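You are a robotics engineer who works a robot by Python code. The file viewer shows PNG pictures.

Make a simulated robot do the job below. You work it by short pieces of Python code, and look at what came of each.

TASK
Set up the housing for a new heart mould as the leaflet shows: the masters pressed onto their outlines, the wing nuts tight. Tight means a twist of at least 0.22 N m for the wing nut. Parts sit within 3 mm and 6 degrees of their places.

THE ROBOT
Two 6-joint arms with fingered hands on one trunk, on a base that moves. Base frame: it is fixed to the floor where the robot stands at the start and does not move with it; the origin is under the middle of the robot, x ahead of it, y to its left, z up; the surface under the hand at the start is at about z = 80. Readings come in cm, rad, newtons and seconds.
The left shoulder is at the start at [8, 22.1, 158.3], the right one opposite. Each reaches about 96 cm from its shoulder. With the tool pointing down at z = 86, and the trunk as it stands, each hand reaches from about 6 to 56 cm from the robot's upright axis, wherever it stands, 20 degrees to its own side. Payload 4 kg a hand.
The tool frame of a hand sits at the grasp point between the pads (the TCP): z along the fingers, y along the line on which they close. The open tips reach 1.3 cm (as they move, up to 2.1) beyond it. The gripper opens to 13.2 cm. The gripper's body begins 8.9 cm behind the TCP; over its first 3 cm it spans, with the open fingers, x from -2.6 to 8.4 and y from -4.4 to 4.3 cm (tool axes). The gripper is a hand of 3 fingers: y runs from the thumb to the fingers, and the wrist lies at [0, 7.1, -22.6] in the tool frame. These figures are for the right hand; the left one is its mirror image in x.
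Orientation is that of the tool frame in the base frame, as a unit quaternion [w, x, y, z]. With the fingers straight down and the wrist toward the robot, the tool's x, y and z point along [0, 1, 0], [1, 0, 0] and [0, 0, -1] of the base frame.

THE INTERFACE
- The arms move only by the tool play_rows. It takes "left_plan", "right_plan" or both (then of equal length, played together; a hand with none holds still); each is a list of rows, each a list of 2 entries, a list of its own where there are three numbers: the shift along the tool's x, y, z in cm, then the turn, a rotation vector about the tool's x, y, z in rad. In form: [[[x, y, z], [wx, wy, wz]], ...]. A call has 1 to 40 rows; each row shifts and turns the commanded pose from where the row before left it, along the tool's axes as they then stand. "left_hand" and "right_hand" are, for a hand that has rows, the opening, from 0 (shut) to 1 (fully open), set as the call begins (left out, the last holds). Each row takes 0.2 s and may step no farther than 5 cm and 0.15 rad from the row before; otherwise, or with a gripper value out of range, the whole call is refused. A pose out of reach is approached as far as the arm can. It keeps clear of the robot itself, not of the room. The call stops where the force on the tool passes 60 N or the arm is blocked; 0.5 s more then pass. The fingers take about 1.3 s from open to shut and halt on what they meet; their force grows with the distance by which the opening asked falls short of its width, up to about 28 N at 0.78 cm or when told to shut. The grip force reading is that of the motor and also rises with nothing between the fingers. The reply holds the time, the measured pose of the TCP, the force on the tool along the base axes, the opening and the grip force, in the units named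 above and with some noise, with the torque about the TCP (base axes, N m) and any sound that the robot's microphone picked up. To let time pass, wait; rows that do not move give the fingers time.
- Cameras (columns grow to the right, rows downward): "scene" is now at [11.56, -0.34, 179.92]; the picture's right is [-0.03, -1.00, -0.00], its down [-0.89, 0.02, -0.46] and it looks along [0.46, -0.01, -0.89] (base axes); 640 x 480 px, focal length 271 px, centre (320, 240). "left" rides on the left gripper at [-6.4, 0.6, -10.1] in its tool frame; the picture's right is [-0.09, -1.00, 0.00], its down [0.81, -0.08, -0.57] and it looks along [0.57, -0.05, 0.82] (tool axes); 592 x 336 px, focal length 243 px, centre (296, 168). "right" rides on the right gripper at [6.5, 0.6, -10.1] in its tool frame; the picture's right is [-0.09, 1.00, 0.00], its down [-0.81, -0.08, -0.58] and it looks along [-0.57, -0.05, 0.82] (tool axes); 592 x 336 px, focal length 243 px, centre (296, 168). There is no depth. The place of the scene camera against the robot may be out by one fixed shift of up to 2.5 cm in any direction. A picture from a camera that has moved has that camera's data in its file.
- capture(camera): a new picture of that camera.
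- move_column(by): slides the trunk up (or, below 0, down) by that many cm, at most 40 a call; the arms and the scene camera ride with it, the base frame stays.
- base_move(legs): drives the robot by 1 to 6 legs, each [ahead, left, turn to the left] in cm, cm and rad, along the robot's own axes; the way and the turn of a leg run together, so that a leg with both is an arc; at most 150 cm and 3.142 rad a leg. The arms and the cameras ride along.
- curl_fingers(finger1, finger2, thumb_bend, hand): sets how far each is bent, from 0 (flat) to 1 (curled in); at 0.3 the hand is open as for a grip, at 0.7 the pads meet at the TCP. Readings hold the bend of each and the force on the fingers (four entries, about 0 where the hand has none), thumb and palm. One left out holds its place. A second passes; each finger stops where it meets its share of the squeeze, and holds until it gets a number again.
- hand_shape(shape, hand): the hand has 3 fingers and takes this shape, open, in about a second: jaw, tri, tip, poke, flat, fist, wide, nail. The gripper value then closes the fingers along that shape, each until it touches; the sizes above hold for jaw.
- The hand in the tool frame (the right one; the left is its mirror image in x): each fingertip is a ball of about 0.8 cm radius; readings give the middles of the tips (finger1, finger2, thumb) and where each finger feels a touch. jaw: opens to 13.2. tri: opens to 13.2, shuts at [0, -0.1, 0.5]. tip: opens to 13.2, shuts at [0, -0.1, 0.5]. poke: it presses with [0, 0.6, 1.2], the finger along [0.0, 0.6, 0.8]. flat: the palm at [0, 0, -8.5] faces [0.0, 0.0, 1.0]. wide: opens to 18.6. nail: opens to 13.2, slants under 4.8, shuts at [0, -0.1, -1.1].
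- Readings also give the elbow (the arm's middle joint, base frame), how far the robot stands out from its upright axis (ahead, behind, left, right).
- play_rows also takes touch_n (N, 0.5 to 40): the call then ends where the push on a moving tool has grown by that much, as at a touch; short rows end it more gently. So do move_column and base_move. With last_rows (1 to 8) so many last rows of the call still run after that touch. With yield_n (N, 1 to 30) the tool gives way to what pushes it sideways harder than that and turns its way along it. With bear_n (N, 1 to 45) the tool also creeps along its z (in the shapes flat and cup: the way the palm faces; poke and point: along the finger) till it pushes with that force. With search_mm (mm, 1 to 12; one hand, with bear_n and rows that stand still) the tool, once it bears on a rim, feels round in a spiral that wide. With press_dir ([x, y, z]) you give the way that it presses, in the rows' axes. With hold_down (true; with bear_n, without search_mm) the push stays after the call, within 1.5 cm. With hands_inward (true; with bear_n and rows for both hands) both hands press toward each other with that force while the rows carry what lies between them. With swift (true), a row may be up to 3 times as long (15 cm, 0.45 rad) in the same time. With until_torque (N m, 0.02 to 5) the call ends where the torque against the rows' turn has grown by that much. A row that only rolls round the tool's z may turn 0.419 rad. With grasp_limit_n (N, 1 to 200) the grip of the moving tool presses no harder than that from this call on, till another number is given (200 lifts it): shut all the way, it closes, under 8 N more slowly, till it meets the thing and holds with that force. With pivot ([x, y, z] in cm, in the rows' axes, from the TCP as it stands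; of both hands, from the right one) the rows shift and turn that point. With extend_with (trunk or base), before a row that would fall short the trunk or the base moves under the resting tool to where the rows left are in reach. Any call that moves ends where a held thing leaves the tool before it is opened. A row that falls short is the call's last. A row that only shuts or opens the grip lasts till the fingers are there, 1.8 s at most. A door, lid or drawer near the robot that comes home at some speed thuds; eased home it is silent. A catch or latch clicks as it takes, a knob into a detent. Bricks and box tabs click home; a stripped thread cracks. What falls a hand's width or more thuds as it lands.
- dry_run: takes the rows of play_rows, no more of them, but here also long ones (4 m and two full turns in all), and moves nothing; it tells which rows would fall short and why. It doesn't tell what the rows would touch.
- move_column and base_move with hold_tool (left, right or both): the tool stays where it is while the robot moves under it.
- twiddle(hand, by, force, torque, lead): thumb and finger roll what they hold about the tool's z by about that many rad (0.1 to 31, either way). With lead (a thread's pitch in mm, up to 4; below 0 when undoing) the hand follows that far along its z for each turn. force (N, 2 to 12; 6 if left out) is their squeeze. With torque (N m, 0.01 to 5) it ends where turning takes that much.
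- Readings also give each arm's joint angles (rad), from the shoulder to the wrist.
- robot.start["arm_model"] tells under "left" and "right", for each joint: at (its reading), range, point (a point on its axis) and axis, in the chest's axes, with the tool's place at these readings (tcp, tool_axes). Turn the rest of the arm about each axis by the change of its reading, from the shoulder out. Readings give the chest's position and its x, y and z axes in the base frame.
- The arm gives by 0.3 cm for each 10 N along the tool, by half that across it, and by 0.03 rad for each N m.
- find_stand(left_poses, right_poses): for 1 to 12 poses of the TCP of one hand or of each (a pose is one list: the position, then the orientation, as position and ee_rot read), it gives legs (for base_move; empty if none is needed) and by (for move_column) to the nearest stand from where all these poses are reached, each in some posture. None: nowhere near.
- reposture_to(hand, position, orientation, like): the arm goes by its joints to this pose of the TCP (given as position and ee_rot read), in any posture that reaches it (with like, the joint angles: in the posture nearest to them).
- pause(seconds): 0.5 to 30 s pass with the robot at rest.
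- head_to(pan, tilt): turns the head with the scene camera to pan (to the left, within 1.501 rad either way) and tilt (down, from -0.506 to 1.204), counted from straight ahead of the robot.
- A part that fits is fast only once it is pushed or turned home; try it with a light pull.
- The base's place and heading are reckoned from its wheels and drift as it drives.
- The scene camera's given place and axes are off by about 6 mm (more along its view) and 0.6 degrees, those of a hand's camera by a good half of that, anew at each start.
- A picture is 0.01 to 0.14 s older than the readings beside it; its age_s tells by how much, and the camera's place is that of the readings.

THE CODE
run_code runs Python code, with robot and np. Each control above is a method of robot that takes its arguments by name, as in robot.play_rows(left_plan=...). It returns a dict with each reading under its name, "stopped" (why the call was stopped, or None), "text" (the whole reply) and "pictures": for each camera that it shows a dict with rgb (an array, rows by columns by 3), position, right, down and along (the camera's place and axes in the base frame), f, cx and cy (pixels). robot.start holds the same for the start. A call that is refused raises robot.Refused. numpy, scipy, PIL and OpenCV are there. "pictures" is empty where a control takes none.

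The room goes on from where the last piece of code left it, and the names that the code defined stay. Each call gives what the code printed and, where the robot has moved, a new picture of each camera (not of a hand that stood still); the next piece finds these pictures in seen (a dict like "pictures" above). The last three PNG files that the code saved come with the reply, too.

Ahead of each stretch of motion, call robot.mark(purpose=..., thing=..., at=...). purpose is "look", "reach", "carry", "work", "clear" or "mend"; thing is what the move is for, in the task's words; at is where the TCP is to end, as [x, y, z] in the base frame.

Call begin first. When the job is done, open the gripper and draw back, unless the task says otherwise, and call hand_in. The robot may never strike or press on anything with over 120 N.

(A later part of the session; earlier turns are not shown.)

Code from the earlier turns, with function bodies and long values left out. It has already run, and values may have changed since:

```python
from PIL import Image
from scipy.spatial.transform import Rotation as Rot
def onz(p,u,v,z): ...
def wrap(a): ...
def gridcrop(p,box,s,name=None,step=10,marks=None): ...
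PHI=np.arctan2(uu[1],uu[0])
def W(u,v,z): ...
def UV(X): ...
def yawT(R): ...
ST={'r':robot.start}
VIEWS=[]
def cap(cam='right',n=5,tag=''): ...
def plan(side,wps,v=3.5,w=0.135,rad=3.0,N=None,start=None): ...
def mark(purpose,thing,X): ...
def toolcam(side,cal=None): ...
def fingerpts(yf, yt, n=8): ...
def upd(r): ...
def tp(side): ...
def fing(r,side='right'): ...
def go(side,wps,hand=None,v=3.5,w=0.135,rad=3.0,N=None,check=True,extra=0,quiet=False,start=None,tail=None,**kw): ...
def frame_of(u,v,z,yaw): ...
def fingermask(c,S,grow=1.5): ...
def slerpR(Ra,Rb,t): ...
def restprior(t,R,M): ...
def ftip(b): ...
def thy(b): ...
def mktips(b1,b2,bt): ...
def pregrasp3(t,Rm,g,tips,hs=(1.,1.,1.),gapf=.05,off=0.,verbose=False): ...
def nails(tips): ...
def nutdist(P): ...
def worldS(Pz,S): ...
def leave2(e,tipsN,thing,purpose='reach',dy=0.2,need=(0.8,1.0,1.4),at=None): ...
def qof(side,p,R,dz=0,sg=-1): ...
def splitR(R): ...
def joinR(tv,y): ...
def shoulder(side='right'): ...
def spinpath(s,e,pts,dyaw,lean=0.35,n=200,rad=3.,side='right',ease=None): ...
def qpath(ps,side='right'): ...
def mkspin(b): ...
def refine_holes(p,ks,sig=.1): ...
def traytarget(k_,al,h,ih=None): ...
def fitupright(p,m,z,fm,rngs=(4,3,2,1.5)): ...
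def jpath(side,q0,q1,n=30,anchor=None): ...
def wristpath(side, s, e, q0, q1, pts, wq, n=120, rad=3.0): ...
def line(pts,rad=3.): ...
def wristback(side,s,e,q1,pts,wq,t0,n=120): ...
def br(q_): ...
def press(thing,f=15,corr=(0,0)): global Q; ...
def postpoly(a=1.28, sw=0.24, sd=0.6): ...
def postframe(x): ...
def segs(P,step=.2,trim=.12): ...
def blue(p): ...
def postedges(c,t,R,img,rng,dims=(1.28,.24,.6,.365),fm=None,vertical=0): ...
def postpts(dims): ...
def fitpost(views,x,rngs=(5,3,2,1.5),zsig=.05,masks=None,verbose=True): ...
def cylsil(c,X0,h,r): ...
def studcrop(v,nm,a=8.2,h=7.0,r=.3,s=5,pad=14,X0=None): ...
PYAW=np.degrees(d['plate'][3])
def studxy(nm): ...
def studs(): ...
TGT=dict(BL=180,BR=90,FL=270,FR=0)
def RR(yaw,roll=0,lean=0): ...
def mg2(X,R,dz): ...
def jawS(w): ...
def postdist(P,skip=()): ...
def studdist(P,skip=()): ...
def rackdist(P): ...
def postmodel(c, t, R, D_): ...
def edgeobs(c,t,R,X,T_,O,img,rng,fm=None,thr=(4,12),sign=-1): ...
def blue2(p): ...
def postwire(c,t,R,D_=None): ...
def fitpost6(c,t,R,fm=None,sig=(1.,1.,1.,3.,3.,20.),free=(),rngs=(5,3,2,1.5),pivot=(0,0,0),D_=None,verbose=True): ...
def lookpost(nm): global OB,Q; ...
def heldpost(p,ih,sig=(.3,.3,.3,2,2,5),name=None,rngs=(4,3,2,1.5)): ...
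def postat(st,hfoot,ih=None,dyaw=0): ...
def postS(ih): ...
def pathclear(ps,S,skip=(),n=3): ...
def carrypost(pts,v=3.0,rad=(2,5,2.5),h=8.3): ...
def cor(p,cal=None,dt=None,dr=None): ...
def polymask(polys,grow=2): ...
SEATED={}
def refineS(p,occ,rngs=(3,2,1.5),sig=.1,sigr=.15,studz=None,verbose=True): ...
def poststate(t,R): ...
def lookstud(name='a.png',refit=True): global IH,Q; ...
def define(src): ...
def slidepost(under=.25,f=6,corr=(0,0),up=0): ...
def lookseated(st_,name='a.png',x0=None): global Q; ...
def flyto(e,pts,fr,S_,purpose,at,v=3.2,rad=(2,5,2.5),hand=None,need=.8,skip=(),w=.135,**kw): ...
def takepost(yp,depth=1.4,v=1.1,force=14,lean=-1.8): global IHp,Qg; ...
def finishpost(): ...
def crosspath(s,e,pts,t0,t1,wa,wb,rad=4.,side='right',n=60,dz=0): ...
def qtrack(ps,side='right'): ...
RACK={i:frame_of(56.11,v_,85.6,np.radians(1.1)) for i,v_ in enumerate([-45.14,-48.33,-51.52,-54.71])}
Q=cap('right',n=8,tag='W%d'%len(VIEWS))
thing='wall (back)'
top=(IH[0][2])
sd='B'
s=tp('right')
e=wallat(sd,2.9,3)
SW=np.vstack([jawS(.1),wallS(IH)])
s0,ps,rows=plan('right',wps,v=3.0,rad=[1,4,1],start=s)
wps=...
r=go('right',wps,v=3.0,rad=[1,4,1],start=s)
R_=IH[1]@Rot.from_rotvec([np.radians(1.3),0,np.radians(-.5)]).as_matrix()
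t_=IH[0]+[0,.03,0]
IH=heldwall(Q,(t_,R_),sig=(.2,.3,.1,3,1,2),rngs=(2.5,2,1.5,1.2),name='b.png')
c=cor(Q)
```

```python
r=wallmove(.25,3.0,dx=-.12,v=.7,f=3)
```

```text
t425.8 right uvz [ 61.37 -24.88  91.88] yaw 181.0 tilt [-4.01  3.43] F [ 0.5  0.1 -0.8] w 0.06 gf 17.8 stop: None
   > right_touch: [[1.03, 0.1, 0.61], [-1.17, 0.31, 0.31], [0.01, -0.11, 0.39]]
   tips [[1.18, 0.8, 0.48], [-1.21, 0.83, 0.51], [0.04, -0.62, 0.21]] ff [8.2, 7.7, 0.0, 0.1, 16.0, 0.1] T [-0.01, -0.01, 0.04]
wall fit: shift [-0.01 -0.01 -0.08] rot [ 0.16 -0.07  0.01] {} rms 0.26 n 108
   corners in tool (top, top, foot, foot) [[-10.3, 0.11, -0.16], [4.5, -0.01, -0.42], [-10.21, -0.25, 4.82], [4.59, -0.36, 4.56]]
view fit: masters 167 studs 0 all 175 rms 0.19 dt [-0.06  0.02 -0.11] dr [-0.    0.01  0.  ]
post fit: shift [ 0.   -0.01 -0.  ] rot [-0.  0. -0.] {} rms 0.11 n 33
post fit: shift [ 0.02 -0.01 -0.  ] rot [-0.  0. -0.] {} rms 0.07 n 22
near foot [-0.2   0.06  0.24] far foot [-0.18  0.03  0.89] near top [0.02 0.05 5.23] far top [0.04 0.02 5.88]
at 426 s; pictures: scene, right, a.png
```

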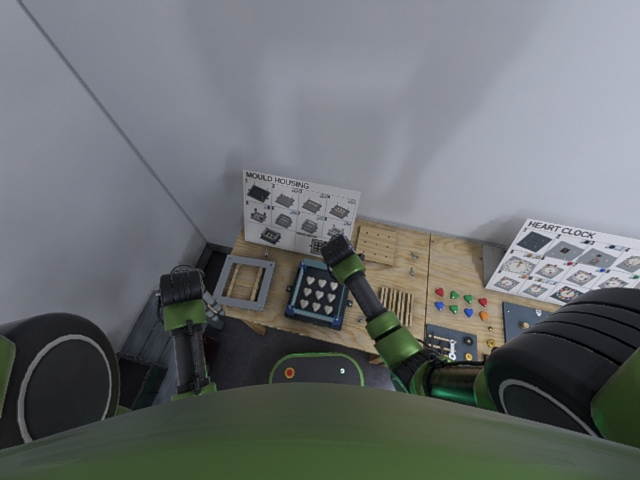

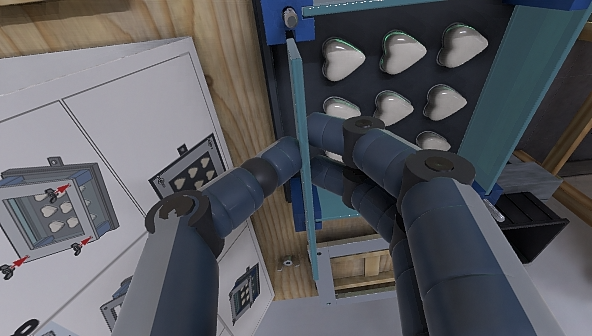

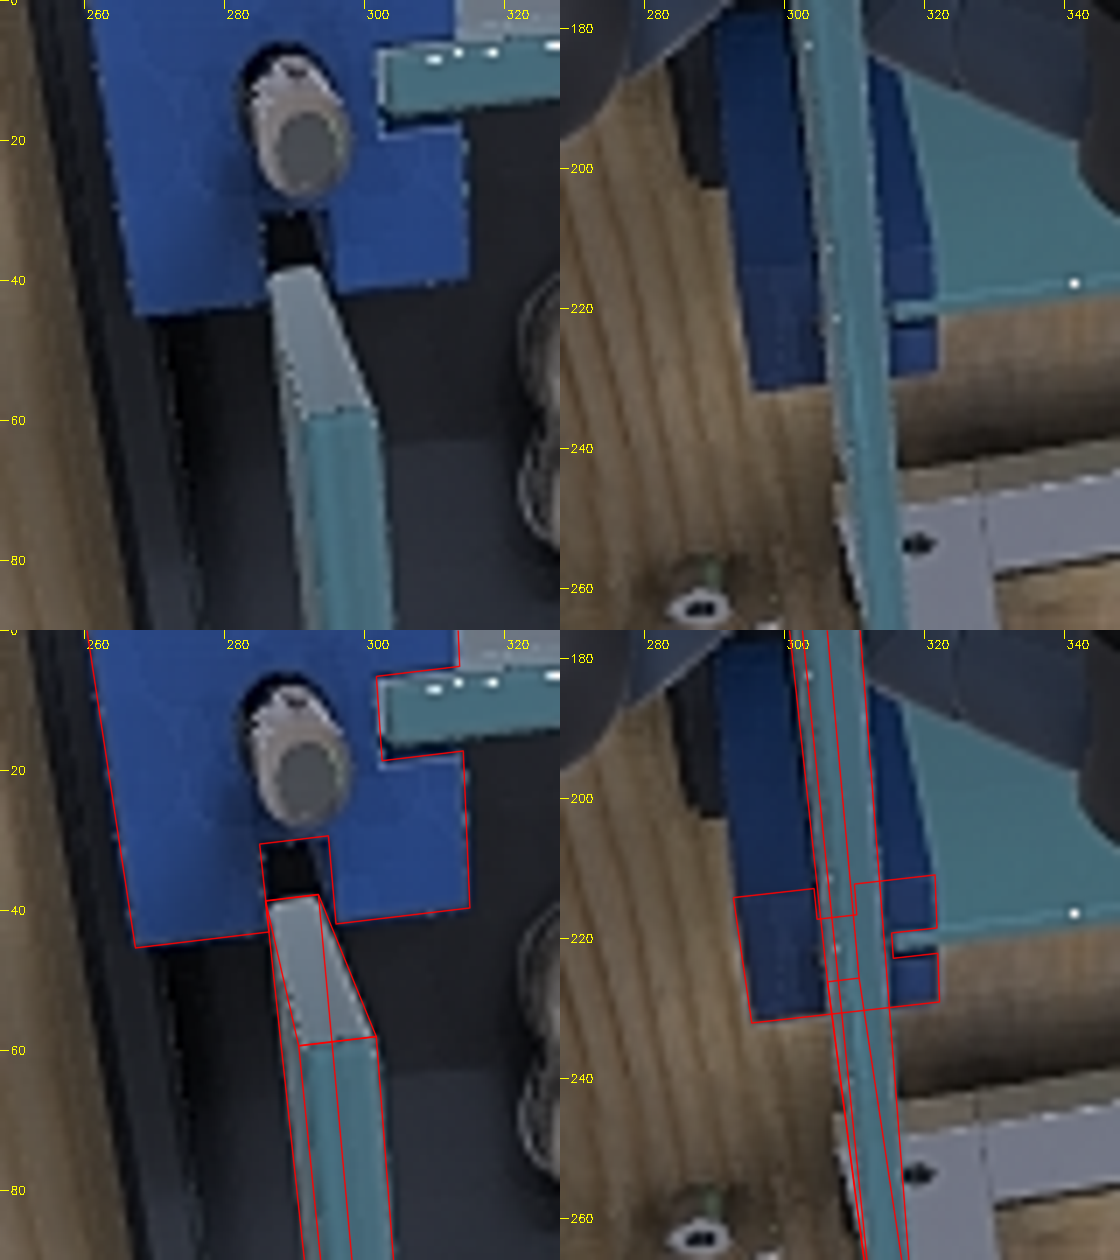

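```python
r=wallpath([(1,.12,3.0,-.1,.01,0.005),(3,-.5,3.1,-.03,.01,0.005)])
```

```text
t427.1 right uvz [ 61.3  -25.21  91.1 ] yaw 180.5 tilt [-4.12  3.88] F [-0.5 -0.4 -0.5] w 0.07 gf 18.1 stop: None
   > right_touch: [[1.12, 0.22, 0.49], [-1.25, 0.14, 0.4], [0.11, -0.16, 0.38]]
   tips [[1.18, 0.8, 0.48], [-1.21, 0.83, 0.51], [-0.01, -0.82, 0.25]] ff [7.9, 7.8, 0.1, 0.0, 15.8, 0.0] T [0.0, -0.04, -0.04]
wall fit: shift [-0.02  0.02 -0.06] rot [0.06 0.2  0.  ] {} rms 0.25 n 108
   corners in tool (top, top, foot, foot) [[-10.31, 0.09, -0.14], [4.49, -0.03, -0.35], [-10.24, -0.27, 4.84], [4.55, -0.39, 4.63]]
view fit: masters 165 studs 0 all 170 rms 0.18 dt [-0.12  0.1  -0.09] dr [ 0.01 -0.    0.01]
post fit: shift [-0.   -0.04 -0.  ] rot [-0.  0.  0.] {} rms 0.13 n 37
post fit: shift [ 0.01  0.05 -0.  ] rot [-0.   0.   0.6] {} rms 0.07 n 23
near foot [ 0.01 -0.04 -0.62] far foot [ 0.04 -0.    0.19] near top [ 0.29 -0.04  4.37] far top [ 0.31 -0.01  5.18]
at 427 s; pictures: scene, right, a.png
```

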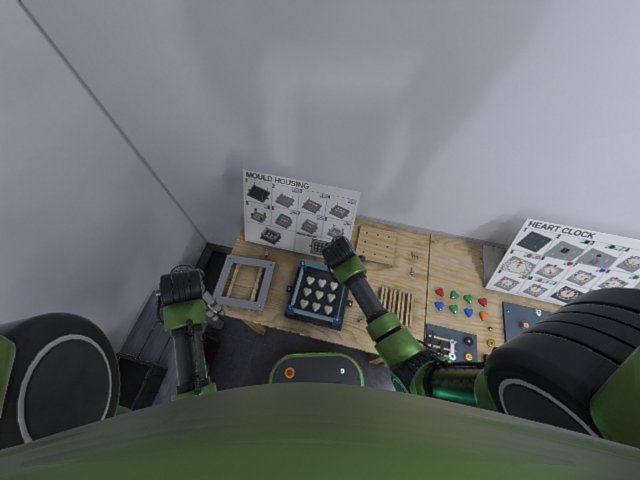

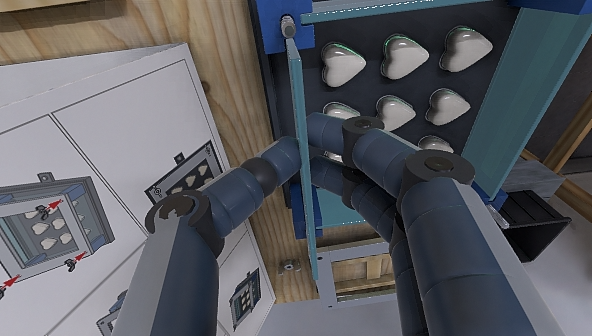

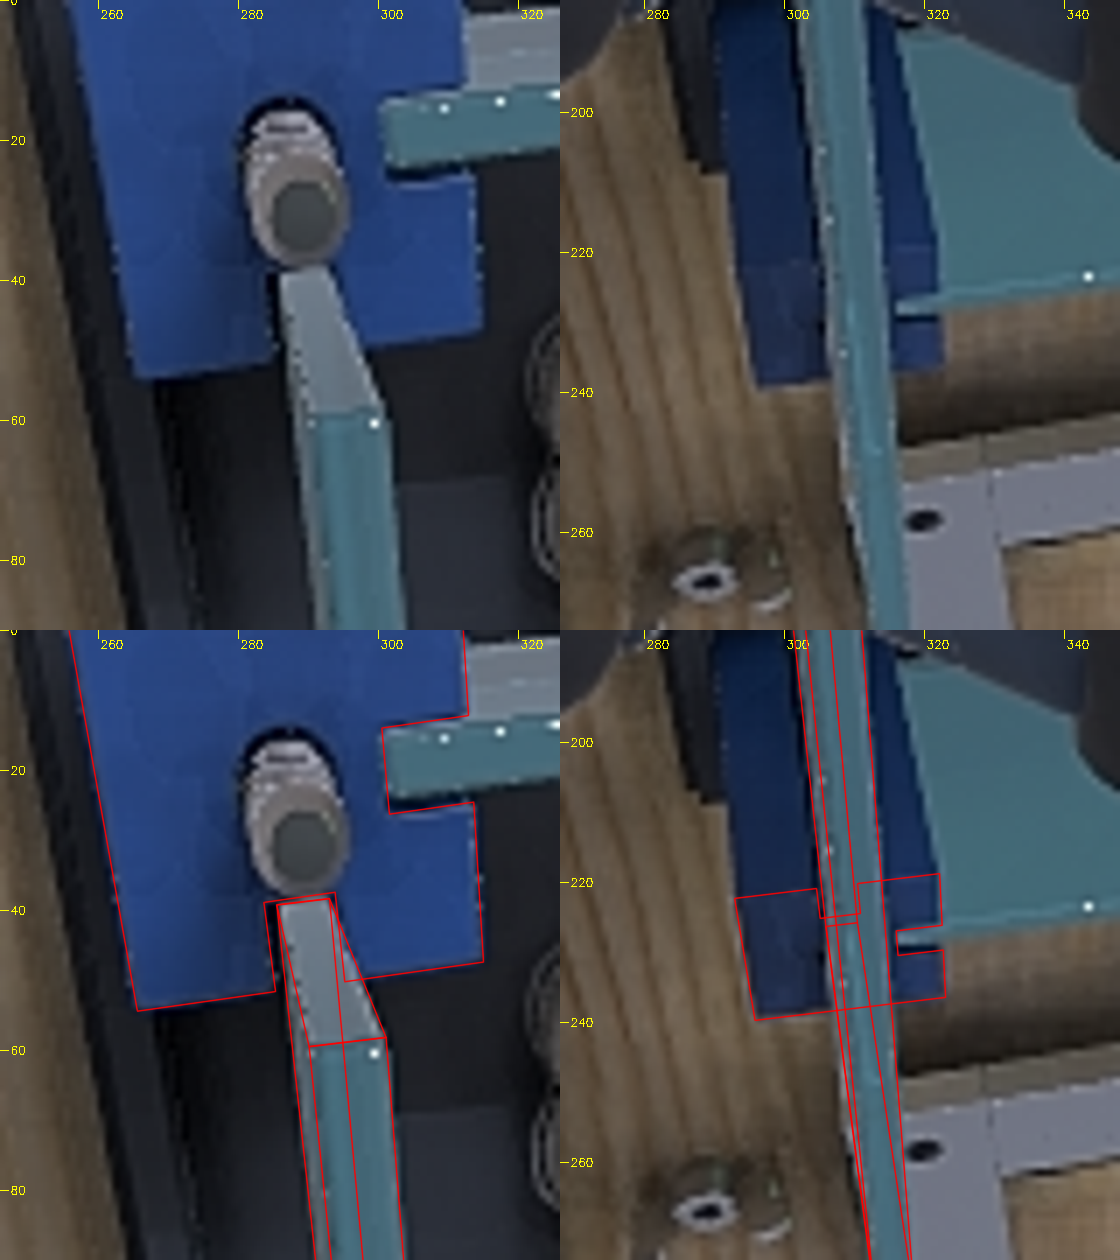

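```python
r=wallpath([(3,-.75,1.2,.02,-.02,0)])
```

```text
t428.4 right uvz [ 61.2  -24.91  90.79] yaw 180.5 tilt [-4.2   2.08] F [ 0.8 -0.2 -0.1] w 0.06 gf 17.8 stop: None
   > right_touch: [[1.14, 0.23, 0.45], [-1.13, 0.27, 0.44], [-0.03, -0.18, 0.42]]
   tips [[1.18, 0.8, 0.48], [-1.21, 0.83, 0.51], [-0.01, -0.82, 0.25]] ff [8.0, 7.9, 0.0, 0.0, 16.0, 0.0] T [-0.03, 0.02, 0.03]
wall fit: shift [0.01 0.01 0.02] rot [ 0.22 -0.06 -0.06] {} rms 0.27 n 108
   corners in tool (top, top, foot, foot) [[-10.3, 0.08, -0.16], [4.5, -0.03, -0.38], [-10.23, -0.3, 4.83], [4.57, -0.41, 4.6]]
view fit: masters 172 studs 0 all 179 rms 0.19 dt [-0.09  0.03 -0.09] dr [ 0.02  0.03 -0.03]
post fit: shift [-0.  0. -0.] rot [-0.   0.  -0.1] {} rms 0.13 n 38
post fit: shift [0.03 0.03 0.  ] rot [-0.  -0.   1.5] {} rms 0.08 n 24
near foot [-0.04 -0.04 -0.77] far foot [-0.04 -0.06 -0.43] near top [ 0.07 -0.05  4.23] far top [ 0.08 -0.07  4.56]
at 428 s; pictures: scene, right, a.png
```

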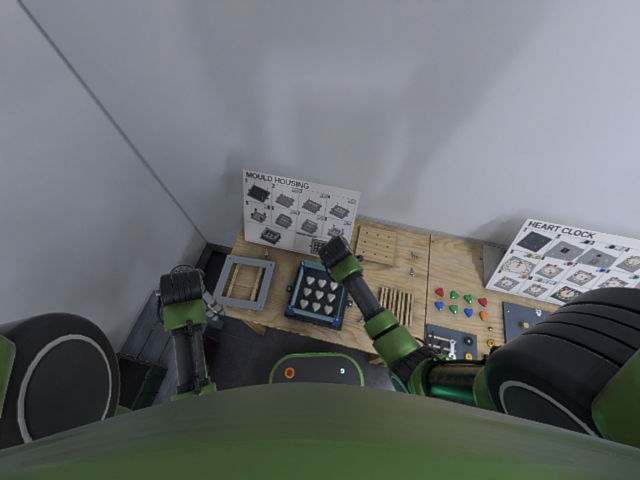

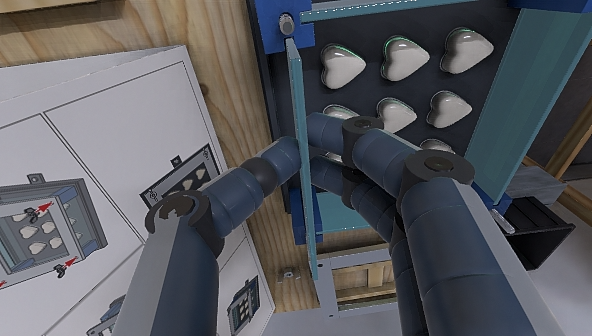

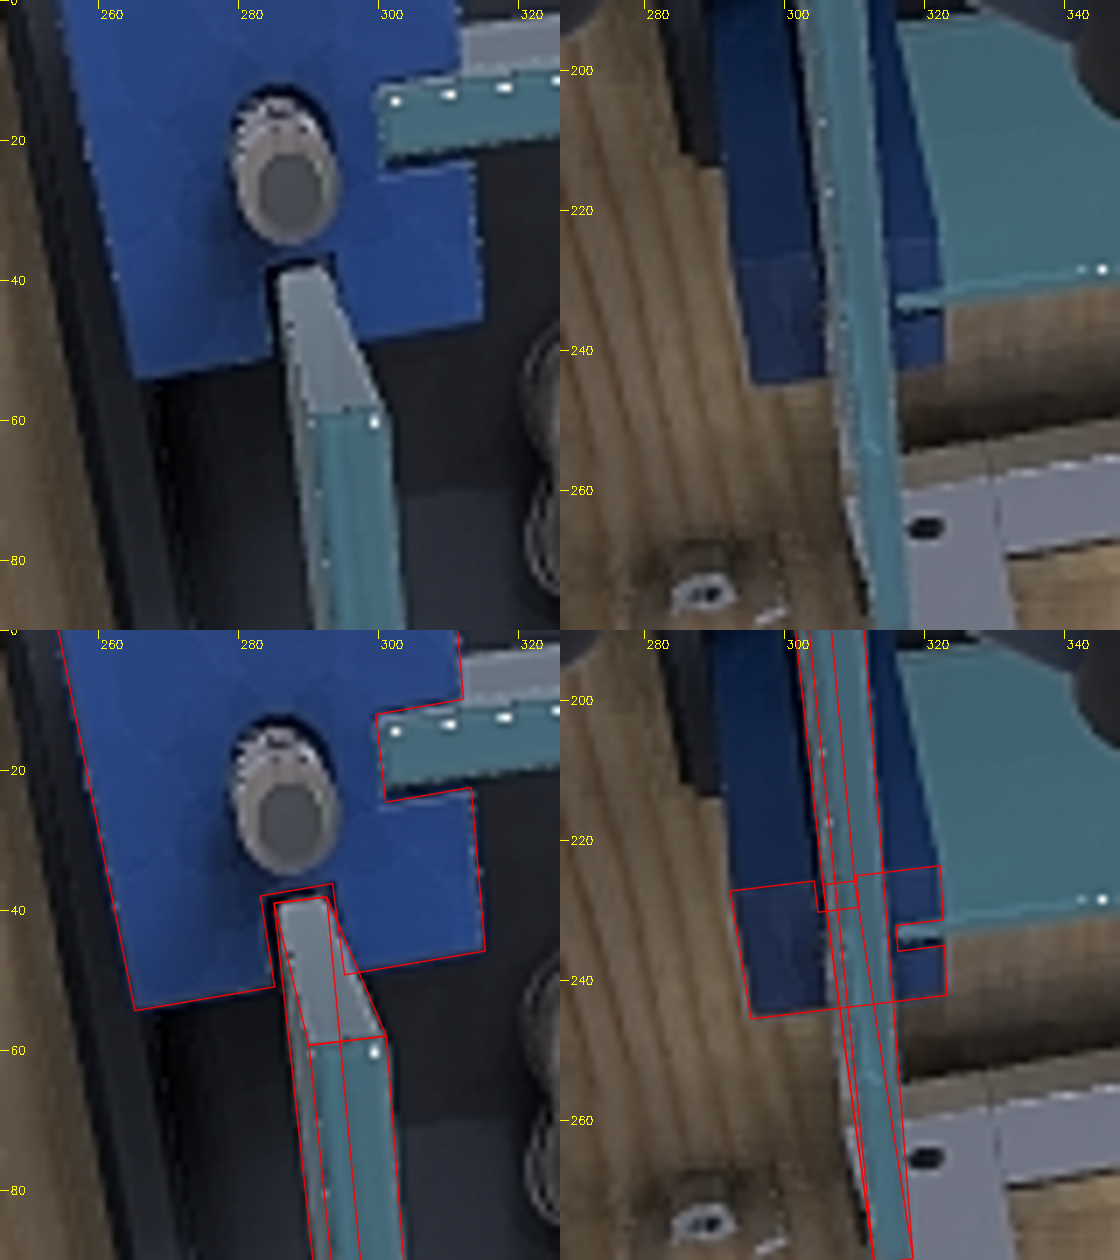

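```python
r=walldown()
for k,(t,R) in SEATED.items(): print(k,(UV(t)[:2]-studxy(k)).round(2),np.degrees(wrap(np.arctan2(R[1,0],R[0,0])-PHI-np.radians(TGT[k]+PYAW))).round(1))
```

```text
t431.0 right uvz [ 61.25 -24.9   86.32] yaw 180.4 tilt [-4.22  0.83] F [-0.1  0.   1.5] w 0.07 gf 17.8 stop: None
   > right_touch: [[1.07, 0.21, 0.36], [-1.17, 0.19, 0.44], [0.03, -0.24, 0.39]]
   tips [[1.17, 0.76, 0.48], [-1.21, 0.83, 0.51], [-0.05, -0.83, 0.39]] ff [8.7, 8.1, 0.0, 0.0, 16.6, 0.1] T [0.0, 0.05, -0.03]
near foot [ 0.09 -0.03 -5.13] far foot [ 0.09 -0.04 -5.12] near top [ 0.09 -0.04 -0.13] far top [ 0.09 -0.06 -0.12]
FL [0.11 0.06] 0.5
BL [0.07 0.11] -0.1
BR [0.02 0.02] 2.4
FR [0.08 0.04] 0.1
at 431 s; pictures: scene, right, a.png
```

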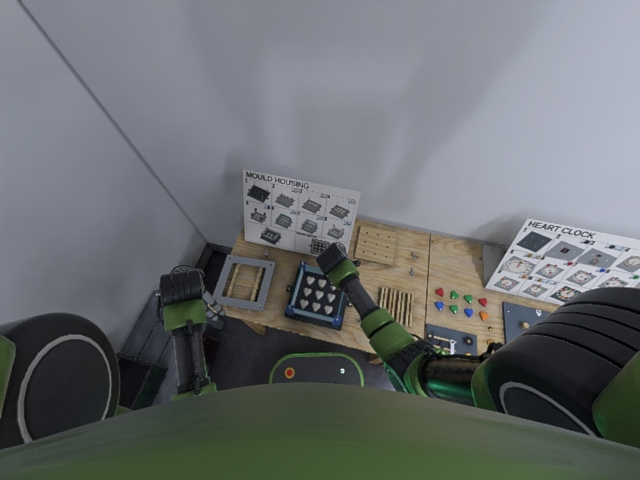

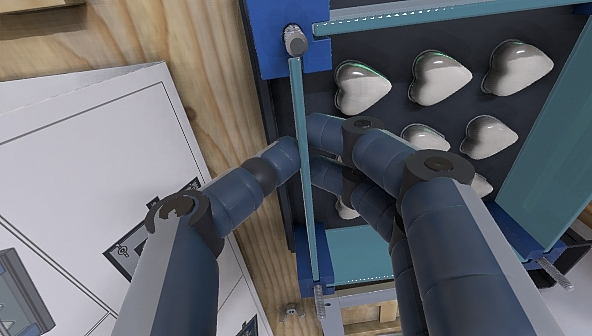

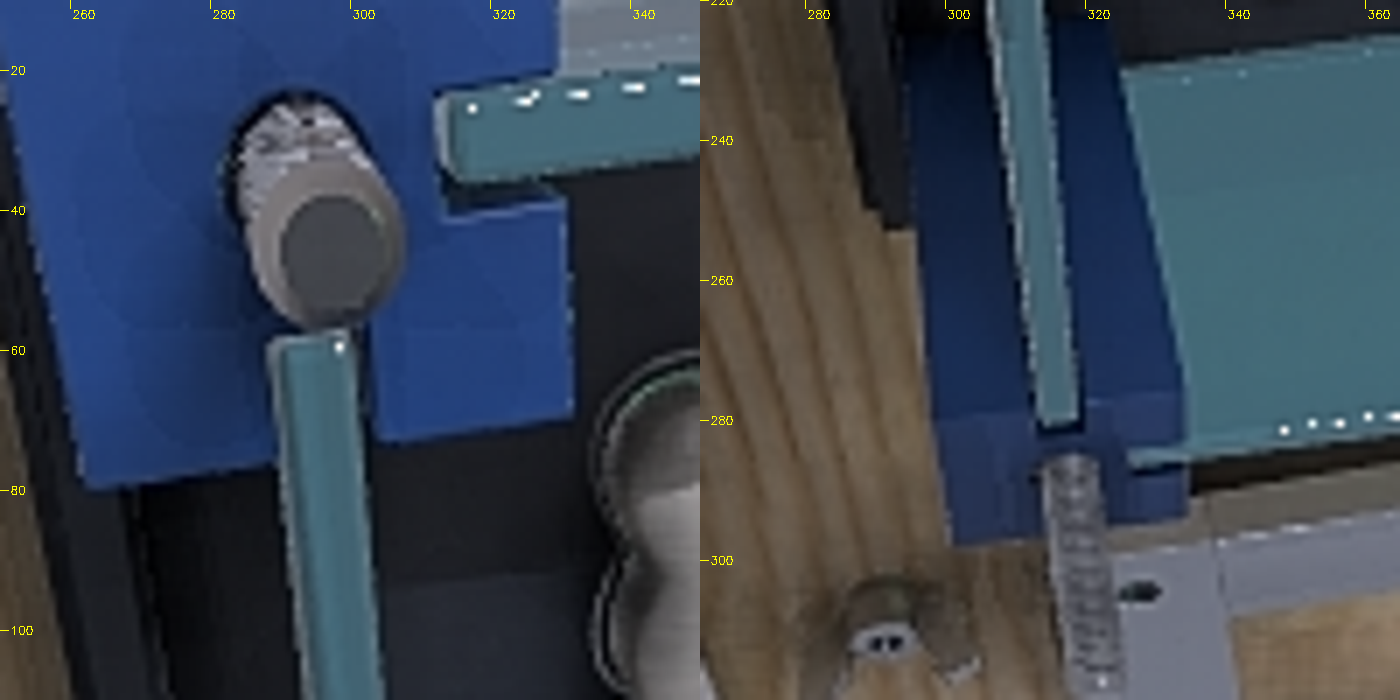

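```python
Qr=releasewall()
Image.fromarray(np.hstack([gridcrop(Qr,(250,10,350,110),7,None,step=20),gridcrop(Qr,(265,220,365,320),7,None,step=20)])).save('b.png')
for i,p in enumerate(VIEWS[136:],136): print(i,p.get('tag'),UV(p['position']).round(1),UV(p['along']).round(2),'dr' in p)
QL=cap('left',n=8,tag='L%d'%len(VIEWS)); Image.fromarray(QL['rgb']).resize((1776,1008),Image.BICUBIC).save('a.png')
print(ST['r']['left_joint angles'],UV(tp('left')[0]),yawT(tp('left')[1]))
```

```text
t432.4 right uvz [ 61.24 -24.89  86.29] yaw 180.4 tilt [-4.23  0.88] F [-0.4 -0.2 -0.1] w 0.97 gf 0.0 stop: None
   > left_mean force: [-0.14, -0.17, -0.06]
   > right_mean force: [-0.21, -0.09, 0.59]
   tips [[1.15, 1.35, 0.49], [-1.24, 1.34, 0.54], [-0.05, -1.34, 0.39]] ff [0.1, 0.0, 0.0, 0.0, 0.0, 0.1] T [-0.03, 0.02, 0.01]
136 W136 [ 65.4 -45.1  98.6] [-0.57 -0.01 -0.82] False
137 G137 [ 65.5 -44.8  96. ] [-0.57 -0.01 -0.82] False
138 G138 [ 65.6 -44.9  95.8] [-0.57 -0.01 -0.82] False
139 W139 [ 62.9 -13.3 104.5] [-0.62 -0.03 -0.78] True
140 W140 [ 63.  -13.3 102.1] [-0.62 -0.03 -0.78] True
141 W141 [ 63.2 -13.2 101.8] [-0.62 -0.03 -0.78] True
142 W142 [ 63.2 -13.3 101.1] [-0.62 -0.03 -0.78] True
143 W143 [ 62.8 -13.4 101. ] [-0.59 -0.03 -0.8 ] True
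144 W144 [ 62.7 -13.2  96.8] [-0.57 -0.03 -0.82] False
145 W145 [ 62.7 -13.3  96.7] [-0.57 -0.03 -0.82] False
146 W146 [ 65.2 -47.9  98.1] [-0.57 -0.02 -0.82] False
147 G147 [ 65.7 -47.9  95.7] [-0.58 -0.02 -0.82] False
148 G148 [ 65.6 -47.9  95.7] [-0.57 -0.02 -0.82] False
149 W149 [ 63.4 -30.  104.5] [-0.62 -0.02 -0.79] True
150 W150 [ 63.2 -29.8 102. ] [-0.61 -0.02 -0.79] True
151 W151 [ 63.2 -29.7 101.1] [-0.61 -0.04 -0.79] True
152 W152 [ 63.  -29.9 101.2] [-0.59 -0.03 -0.81] True
153 W153 [ 62.8 -29.9  96.8] [-0.57 -0.02 -0.82] False
154 W154 [ 62.8 -29.9  96.8] [-0.57 -0.02 -0.82] False
155 W155 [ 65.6 -51.   98.3] [-0.58 -0.02 -0.82] False
156 G156 [ 65.5 -51.2  95.7] [-0.57 -0.02 -0.82] False
157 G157 [ 65.4 -51.2  95.7] [-0.57 -0.02 -0.82] False
158 W158 [ 44.9 -32.2 104.7] [ 0.    0.61 -0.79] True
159 W159 [ 45.2 -32.6 101.4] [-0.02  0.64 -0.77] True
160 W160 [ 45.3 -32.5 100.9] [-0.02  0.64 -0.77] True
161 W161 [ 45.3 -32.1 100.6] [-0.03  0.61 -0.79] True
162 W162 [ 45.3 -31.8  96.4] [-0.03  0.59 -0.81] False
163 W163 [ 45.3 -31.8  96.4] [-0.02  0.59 -0.81] False
164 W164 [ 47.  -55.1  98.4] [ 0.57  0.01 -0.82] False
165 G165 [ 46.8 -55.4  95.5] [ 0.57  0.01 -0.82] False
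166 G166 [ 46.8 -55.3  95.5] [ 0.57  0.01 -0.82] False
167 W167 [ 61.1 -32.1 104.5] [ 0.01  0.62 -0.78] True
168 W168 [ 61.6 -32.  101.7] [-0.01  0.62 -0.78] True
169 W169 [ 61.5 -32.4 100.9] [-0.01  0.63 -0.78] True
170 W170 [ 61.4 -31.8 100.8] [-0.01  0.6  -0.8 ] True
171 W171 [ 61.5 -31.5  96.4] [-0.01  0.58 -0.81] False
172 W172 [ 61.5 -31.5  96.3] [-0.01  0.59 -0.81] False
[0.236, -0.48, 0.0, 2.229, -0.323, -1.127, -2.637] [ 38.54059147   8.61021529 101.43535614] -123.48195437821074
at 432 s; pictures: scene, right, b.png, a.png
```

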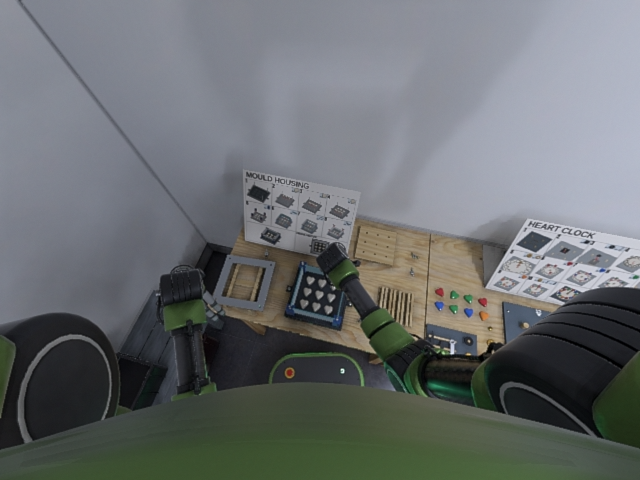

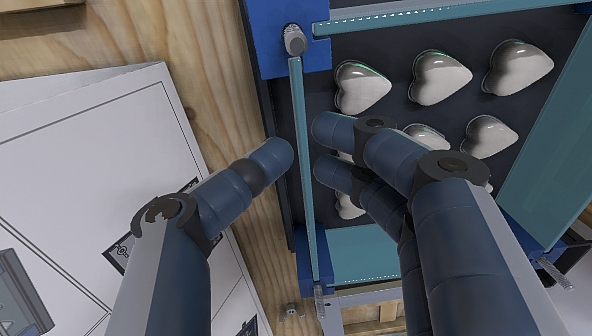

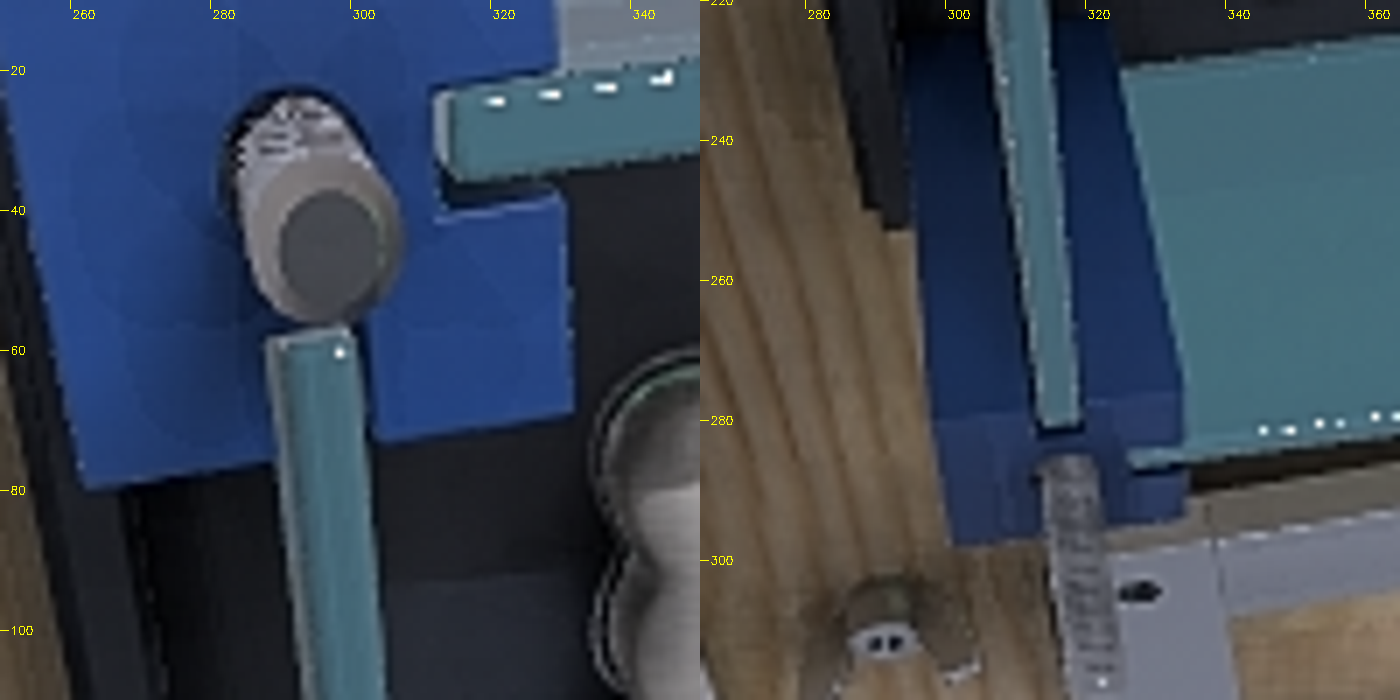

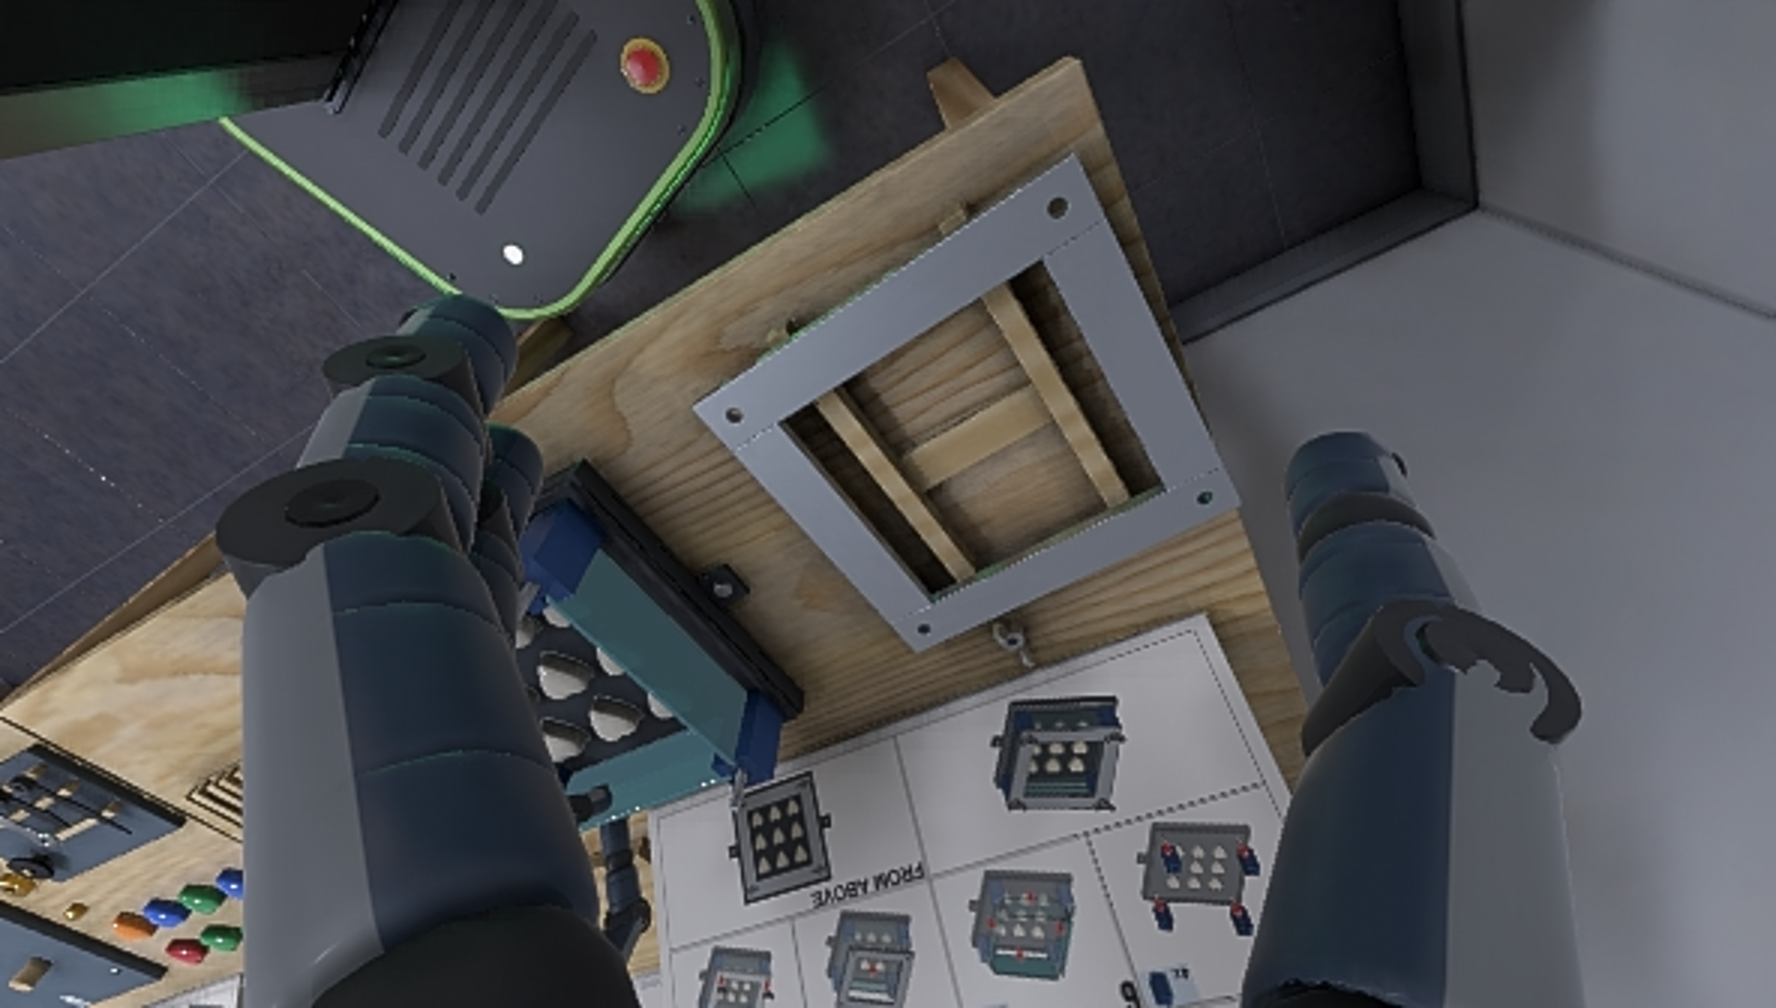

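```python
define('''
FD=dict(a=9.6,b=6.7,h=.8,rh=.38,s=8.2)
def framemodel(cam,D_,step=.6,holes=True):
    X=[];T_=[];O=[];K=[]; F=np.array([(1,0),(0,1),(-1,0),(0,-1)],float); a,b,h=D_['a'],D_['b'],D_['h']
    for i,f in enumerate(F):
        g_=F[(i+1)%4]
        for r_,sg,n_ in ((a,1,30),(b,-1,20)):
            s_=np.linspace(-.97,.97,n_)*r_; P=f*r_+s_[:,None]*g_; X.append(np.c_[P,0*s_]); T_.append(np.tile(np.r_[g_,0],(n_,1))); O.append(np.tile(np.r_[f*sg,0],(n_,1))); K.append(np.zeros(n_))
            vis=(cam[:2]@f-r_)*sg>2.5
            X.append(np.c_[P,0*s_-h]); T_.append(np.tile(np.r_[g_,0],(n_,1))); O.append(np.tile([0,0,-1.],(n_,1))); K.append(np.full(n_,1 if vis else -1))
        th=np.linspace(0,2*np.pi,14,endpoint=False); C=np.c_[np.cos(th),np.sin(th)]; X.append(np.c_[(f+g_)*D_['s']+C*D_['rh'],0*th]); T_.append(np.c_[-C[:,1],C[:,0],0*th]); O.append(np.c_[-C,0*th]); K.append(np.full(14,2))
    return np.vstack(X),np.vstack(T_),np.vstack(O),np.concatenate(K)
def frameobs(c,t,R,D_,rng,fm=None):
    cam=R.T@(c['position']-t); X,T_,O,K=framemodel(cam,D_); Xw=t+X@R.T; front=(Xw-c['position'])@c['along']>2; Xw=np.where(front[:,None],Xw,c['position']+c['along']*5)
    uv=proj(c,Xw); tg=proj(c,Xw+T_@R.T*.05)-uv; tg/=np.linalg.norm(tg,axis=1)[:,None]+1e-9; n=np.c_[tg[:,1],-tg[:,0]]; n*=np.sign((n*(proj(c,Xw+O@R.T*.05)-uv)).sum(1))[:,None]
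    ok=front&(K>=0)&(uv[:,0]>5)&(uv[:,0]<587)&(uv[:,1]>4)&(uv[:,1]<331); uv=np.where(ok[:,None],uv,50.)
    tt_,gs=coledge(c['rgb'],uv,n,rng,None,off=max(1.6,rng*.8)); e=uv+n*tt_[:,None]; w=np.clip((gs-5)/15,0,1)*ok
    if fm is not None: w=w*((samp(fm,e)+samp(fm,e-2*n)+samp(fm,e+2*n))<.2)
    return cam,n,e,w*np.where(K==1,.5,1),K
def framewire(c,t,R,D_=None):
    D_=D_ or FD; sq=np.array([(1,1),(-1,1),(-1,-1),(1,-1),(1,1)],float); sq=np.vstack([sq[i]+(sq[i+1]-sq[i])*k/12 for i in range(4) for k in range(12)]+[sq[:1]]); th=np.linspace(0,2*np.pi,25); out=[]
    for P in [np.c_[sq*D_['a'],np.zeros(49)],np.c_[sq*D_['b'],np.zeros(49)],np.c_[sq*D_['a'],np.full(49,-D_['h'])]]+[np.c_[x*D_['s']+D_['rh']*np.cos(th),y*D_['s']+D_['rh']*np.sin(th),0*th] for x in (1,-1) for y in (1,-1)]:
        Xw=t+P@R.T; ok=(Xw-c['position'])@c['along']>2
        for seg in np.split(np.arange(len(P)),np.where(np.diff(ok.astype(int))!=0)[0]+1):
            if ok[seg[0]] and len(seg)>1: out.append(np.clip(proj(c,Xw[seg]),-2000,2000))
    return out
''')
vs=[139,143,158,167,170,119,126]
print([ (i,'dr' in VIEWS[i]) for i in vs])
FO=frame_of(51.2,6,82,np.radians(1))
c=cor(VIEWS[139]); 
Image.fromarray(np.vstack([gridcrop(VIEWS[139],(0,0,296,240),4,None,step=20),])).save('a.png')
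for px in [(119,40),(70.5,216.5)]: print([UV(onz(c,np.array(px),z)).round(2) for z in (82,82.5,83)])
c2=cor(VIEWS[158]); Image.fromarray(gridcrop(VIEWS[158],(200,210,360,320),8,None,step=10)).save('b.png')
Image.fromarray(gridcrop(VIEWS[167],(270,210,430,320),8,None,step=10)).save('c.png')
```

```text
[(139, True), (143, True), (158, True), (167, True), (170, True), (119, False), (126, True)]
Traceback (most recent call last):
  File "code266", line 33, in <module>
    for px in [(119,40),(70.5,216.5)]: print([UV(onz(c,np.array(px),z)).round(2) for z in (82,82.5,83)])
                                                 ~~~^^^^^^^^^^^^^^^^^^
TypeError: onz() missing 1 required positional argument: 'z'
at 432 s; pictures: a.png
```

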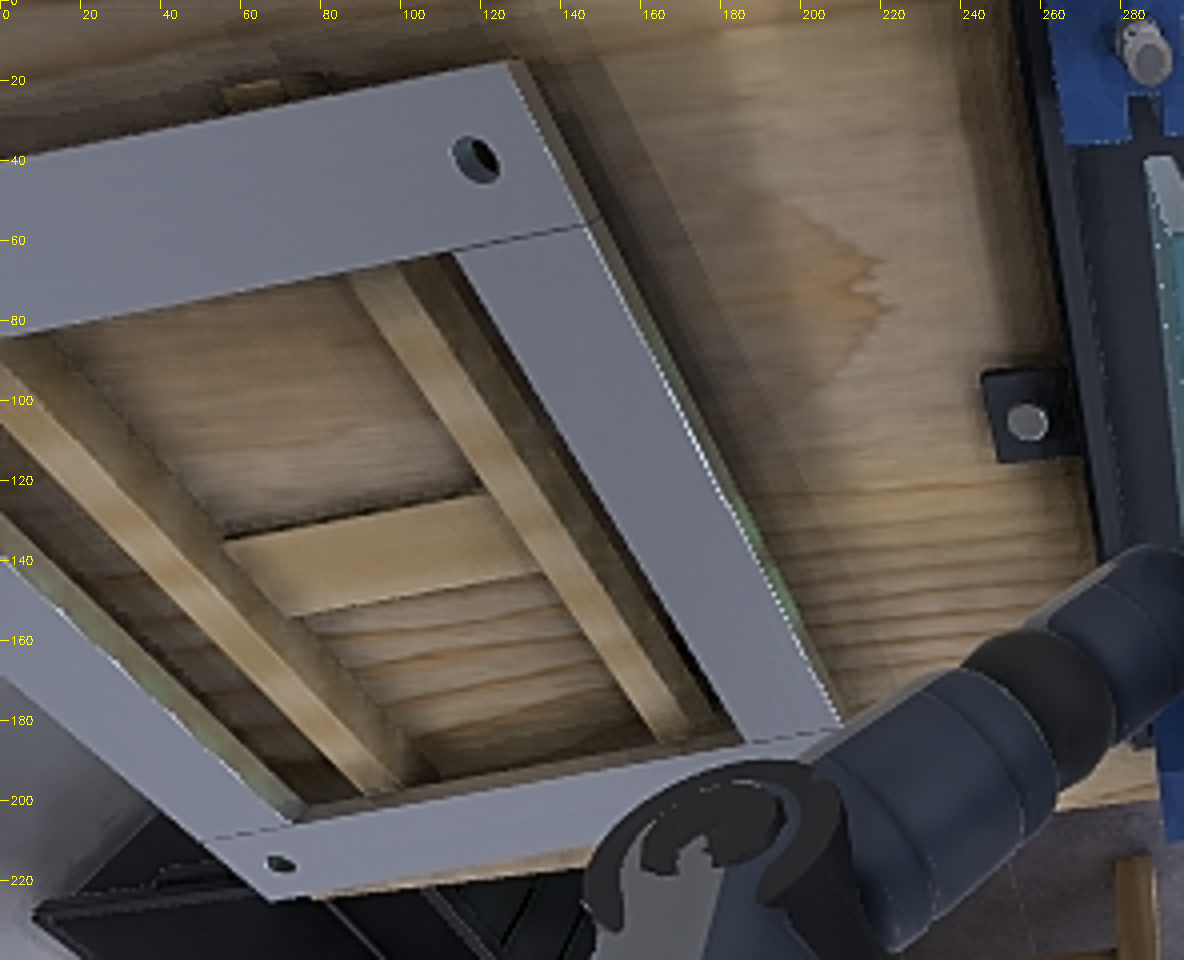

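```python
for z in (82,82.5,83,83.5):
    a_,b_=[UV(onz(c,*px,z)) for px in [(119,40),(70.3,215.7)]]; print(z,a_.round(2),b_.round(2),np.linalg.norm(a_-b_)/np.sqrt(2),(a_+b_)/2,np.degrees(np.arctan2(*(a_-b_)[1::-1]))+45)
```

```text
82 [59.57 -0.99 82.  ] [41.52 13.88 82.  ] 16.53964750784709 [50.54447266  6.4449678  82.        ] 5.5014177050628845
82.5 [59.64 -1.27 82.5 ] [42.   13.27 82.5 ] 16.162519161231945 [50.8195792   6.00189271 82.5       ] 5.5014177050628845
83 [59.71 -1.54 83.  ] [42.48 12.66 83.  ] 15.785390814616802 [51.09468575  5.55881762 83.        ] 5.501417705062877
83.5 [59.78 -1.81 83.5 ] [42.96 12.05 83.5 ] 15.408262468001652 [51.3697923   5.11574253 83.5       ] 5.501417705062863
at 432 s; pictures: none, as the robot has not moved
```

```python
define('''
def fitframe(cs,fms,x0,D0,free=('a','b','h','rh'),rngs=(5,3,2,1.5)):
    x=np.r_[x0,[D0[k] for k in free]]
    def P_(y): return frame_of(y[0],y[1],y[2],y[3])
    def D1(y): return {**D0,**dict(zip(free,y[4:]))}
    for rng in rngs:
        obs=[frameobs(c,*P_(x),D1(x),rng,fm) for c,fm in zip(cs,fms)]
        def f(y):
            t,R=P_(y); out=[]
            for c,(cam,n,e,w,K) in zip(cs,obs):
                X=framemodel(cam,D1(y))[0]; ok=w>0; rr=((proj(c,t+X[ok]@R.T)-e[ok])*n[ok]).sum(1)*w[ok]*.6; out.append(np.sign(rr)*.3*np.sqrt(np.log1p((rr/.3)**2)))
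            return np.concatenate(out)
        o=least_squares(f,x,x_scale=.1); x=o.x
    print(x[:3].round(2),'heading %.2f'%np.degrees(x[3]),{k:round(v,3) for k,v in D1(x).items()},'rms %.2f'%np.sqrt((o.fun**2).mean()),len(o.fun))
    return x[:4],D1(x)
''')
c0=toolcam('right'); fm0=np.maximum(fingermask(c0,fingerpts(.85,.8,12),3),polymask([np.vstack(wallwire(c0,*IH))],3))
vs=[139,141,143,158,160,167,170]; cs=[cor(VIEWS[i]) for i in vs]
xF,FD=fitframe(cs,[fm0]*len(cs),[50.65,6.27,82.2,np.radians(5.5)],FD); FO=frame_of(*xF)
Image.fromarray(gridcrop(VIEWS[139],(0,0,296,240),4,None,step=20,marks=framewire(cs[0],*FO))).save('a.png')
Image.fromarray(gridcrop(VIEWS[158],(200,210,360,320),8,None,step=10,marks=framewire(cs[3],*FO))).save('b.png')
cl_=cor(QL); Image.fromarray(gridcrop(QL,(200,30,440,240),5,None,step=20,marks=framewire(cl_,*FO))).save('c.png')
```

```text
[50.58  6.33 82.11] heading 5.57 {'a': np.float64(9.636), 'b': np.float64(6.823), 'h': np.float64(0.753), 'rh': np.float64(0.384), 's': 8.2} rms 0.18 1299
at 432 s; pictures: a.png, b.png, c.png
```

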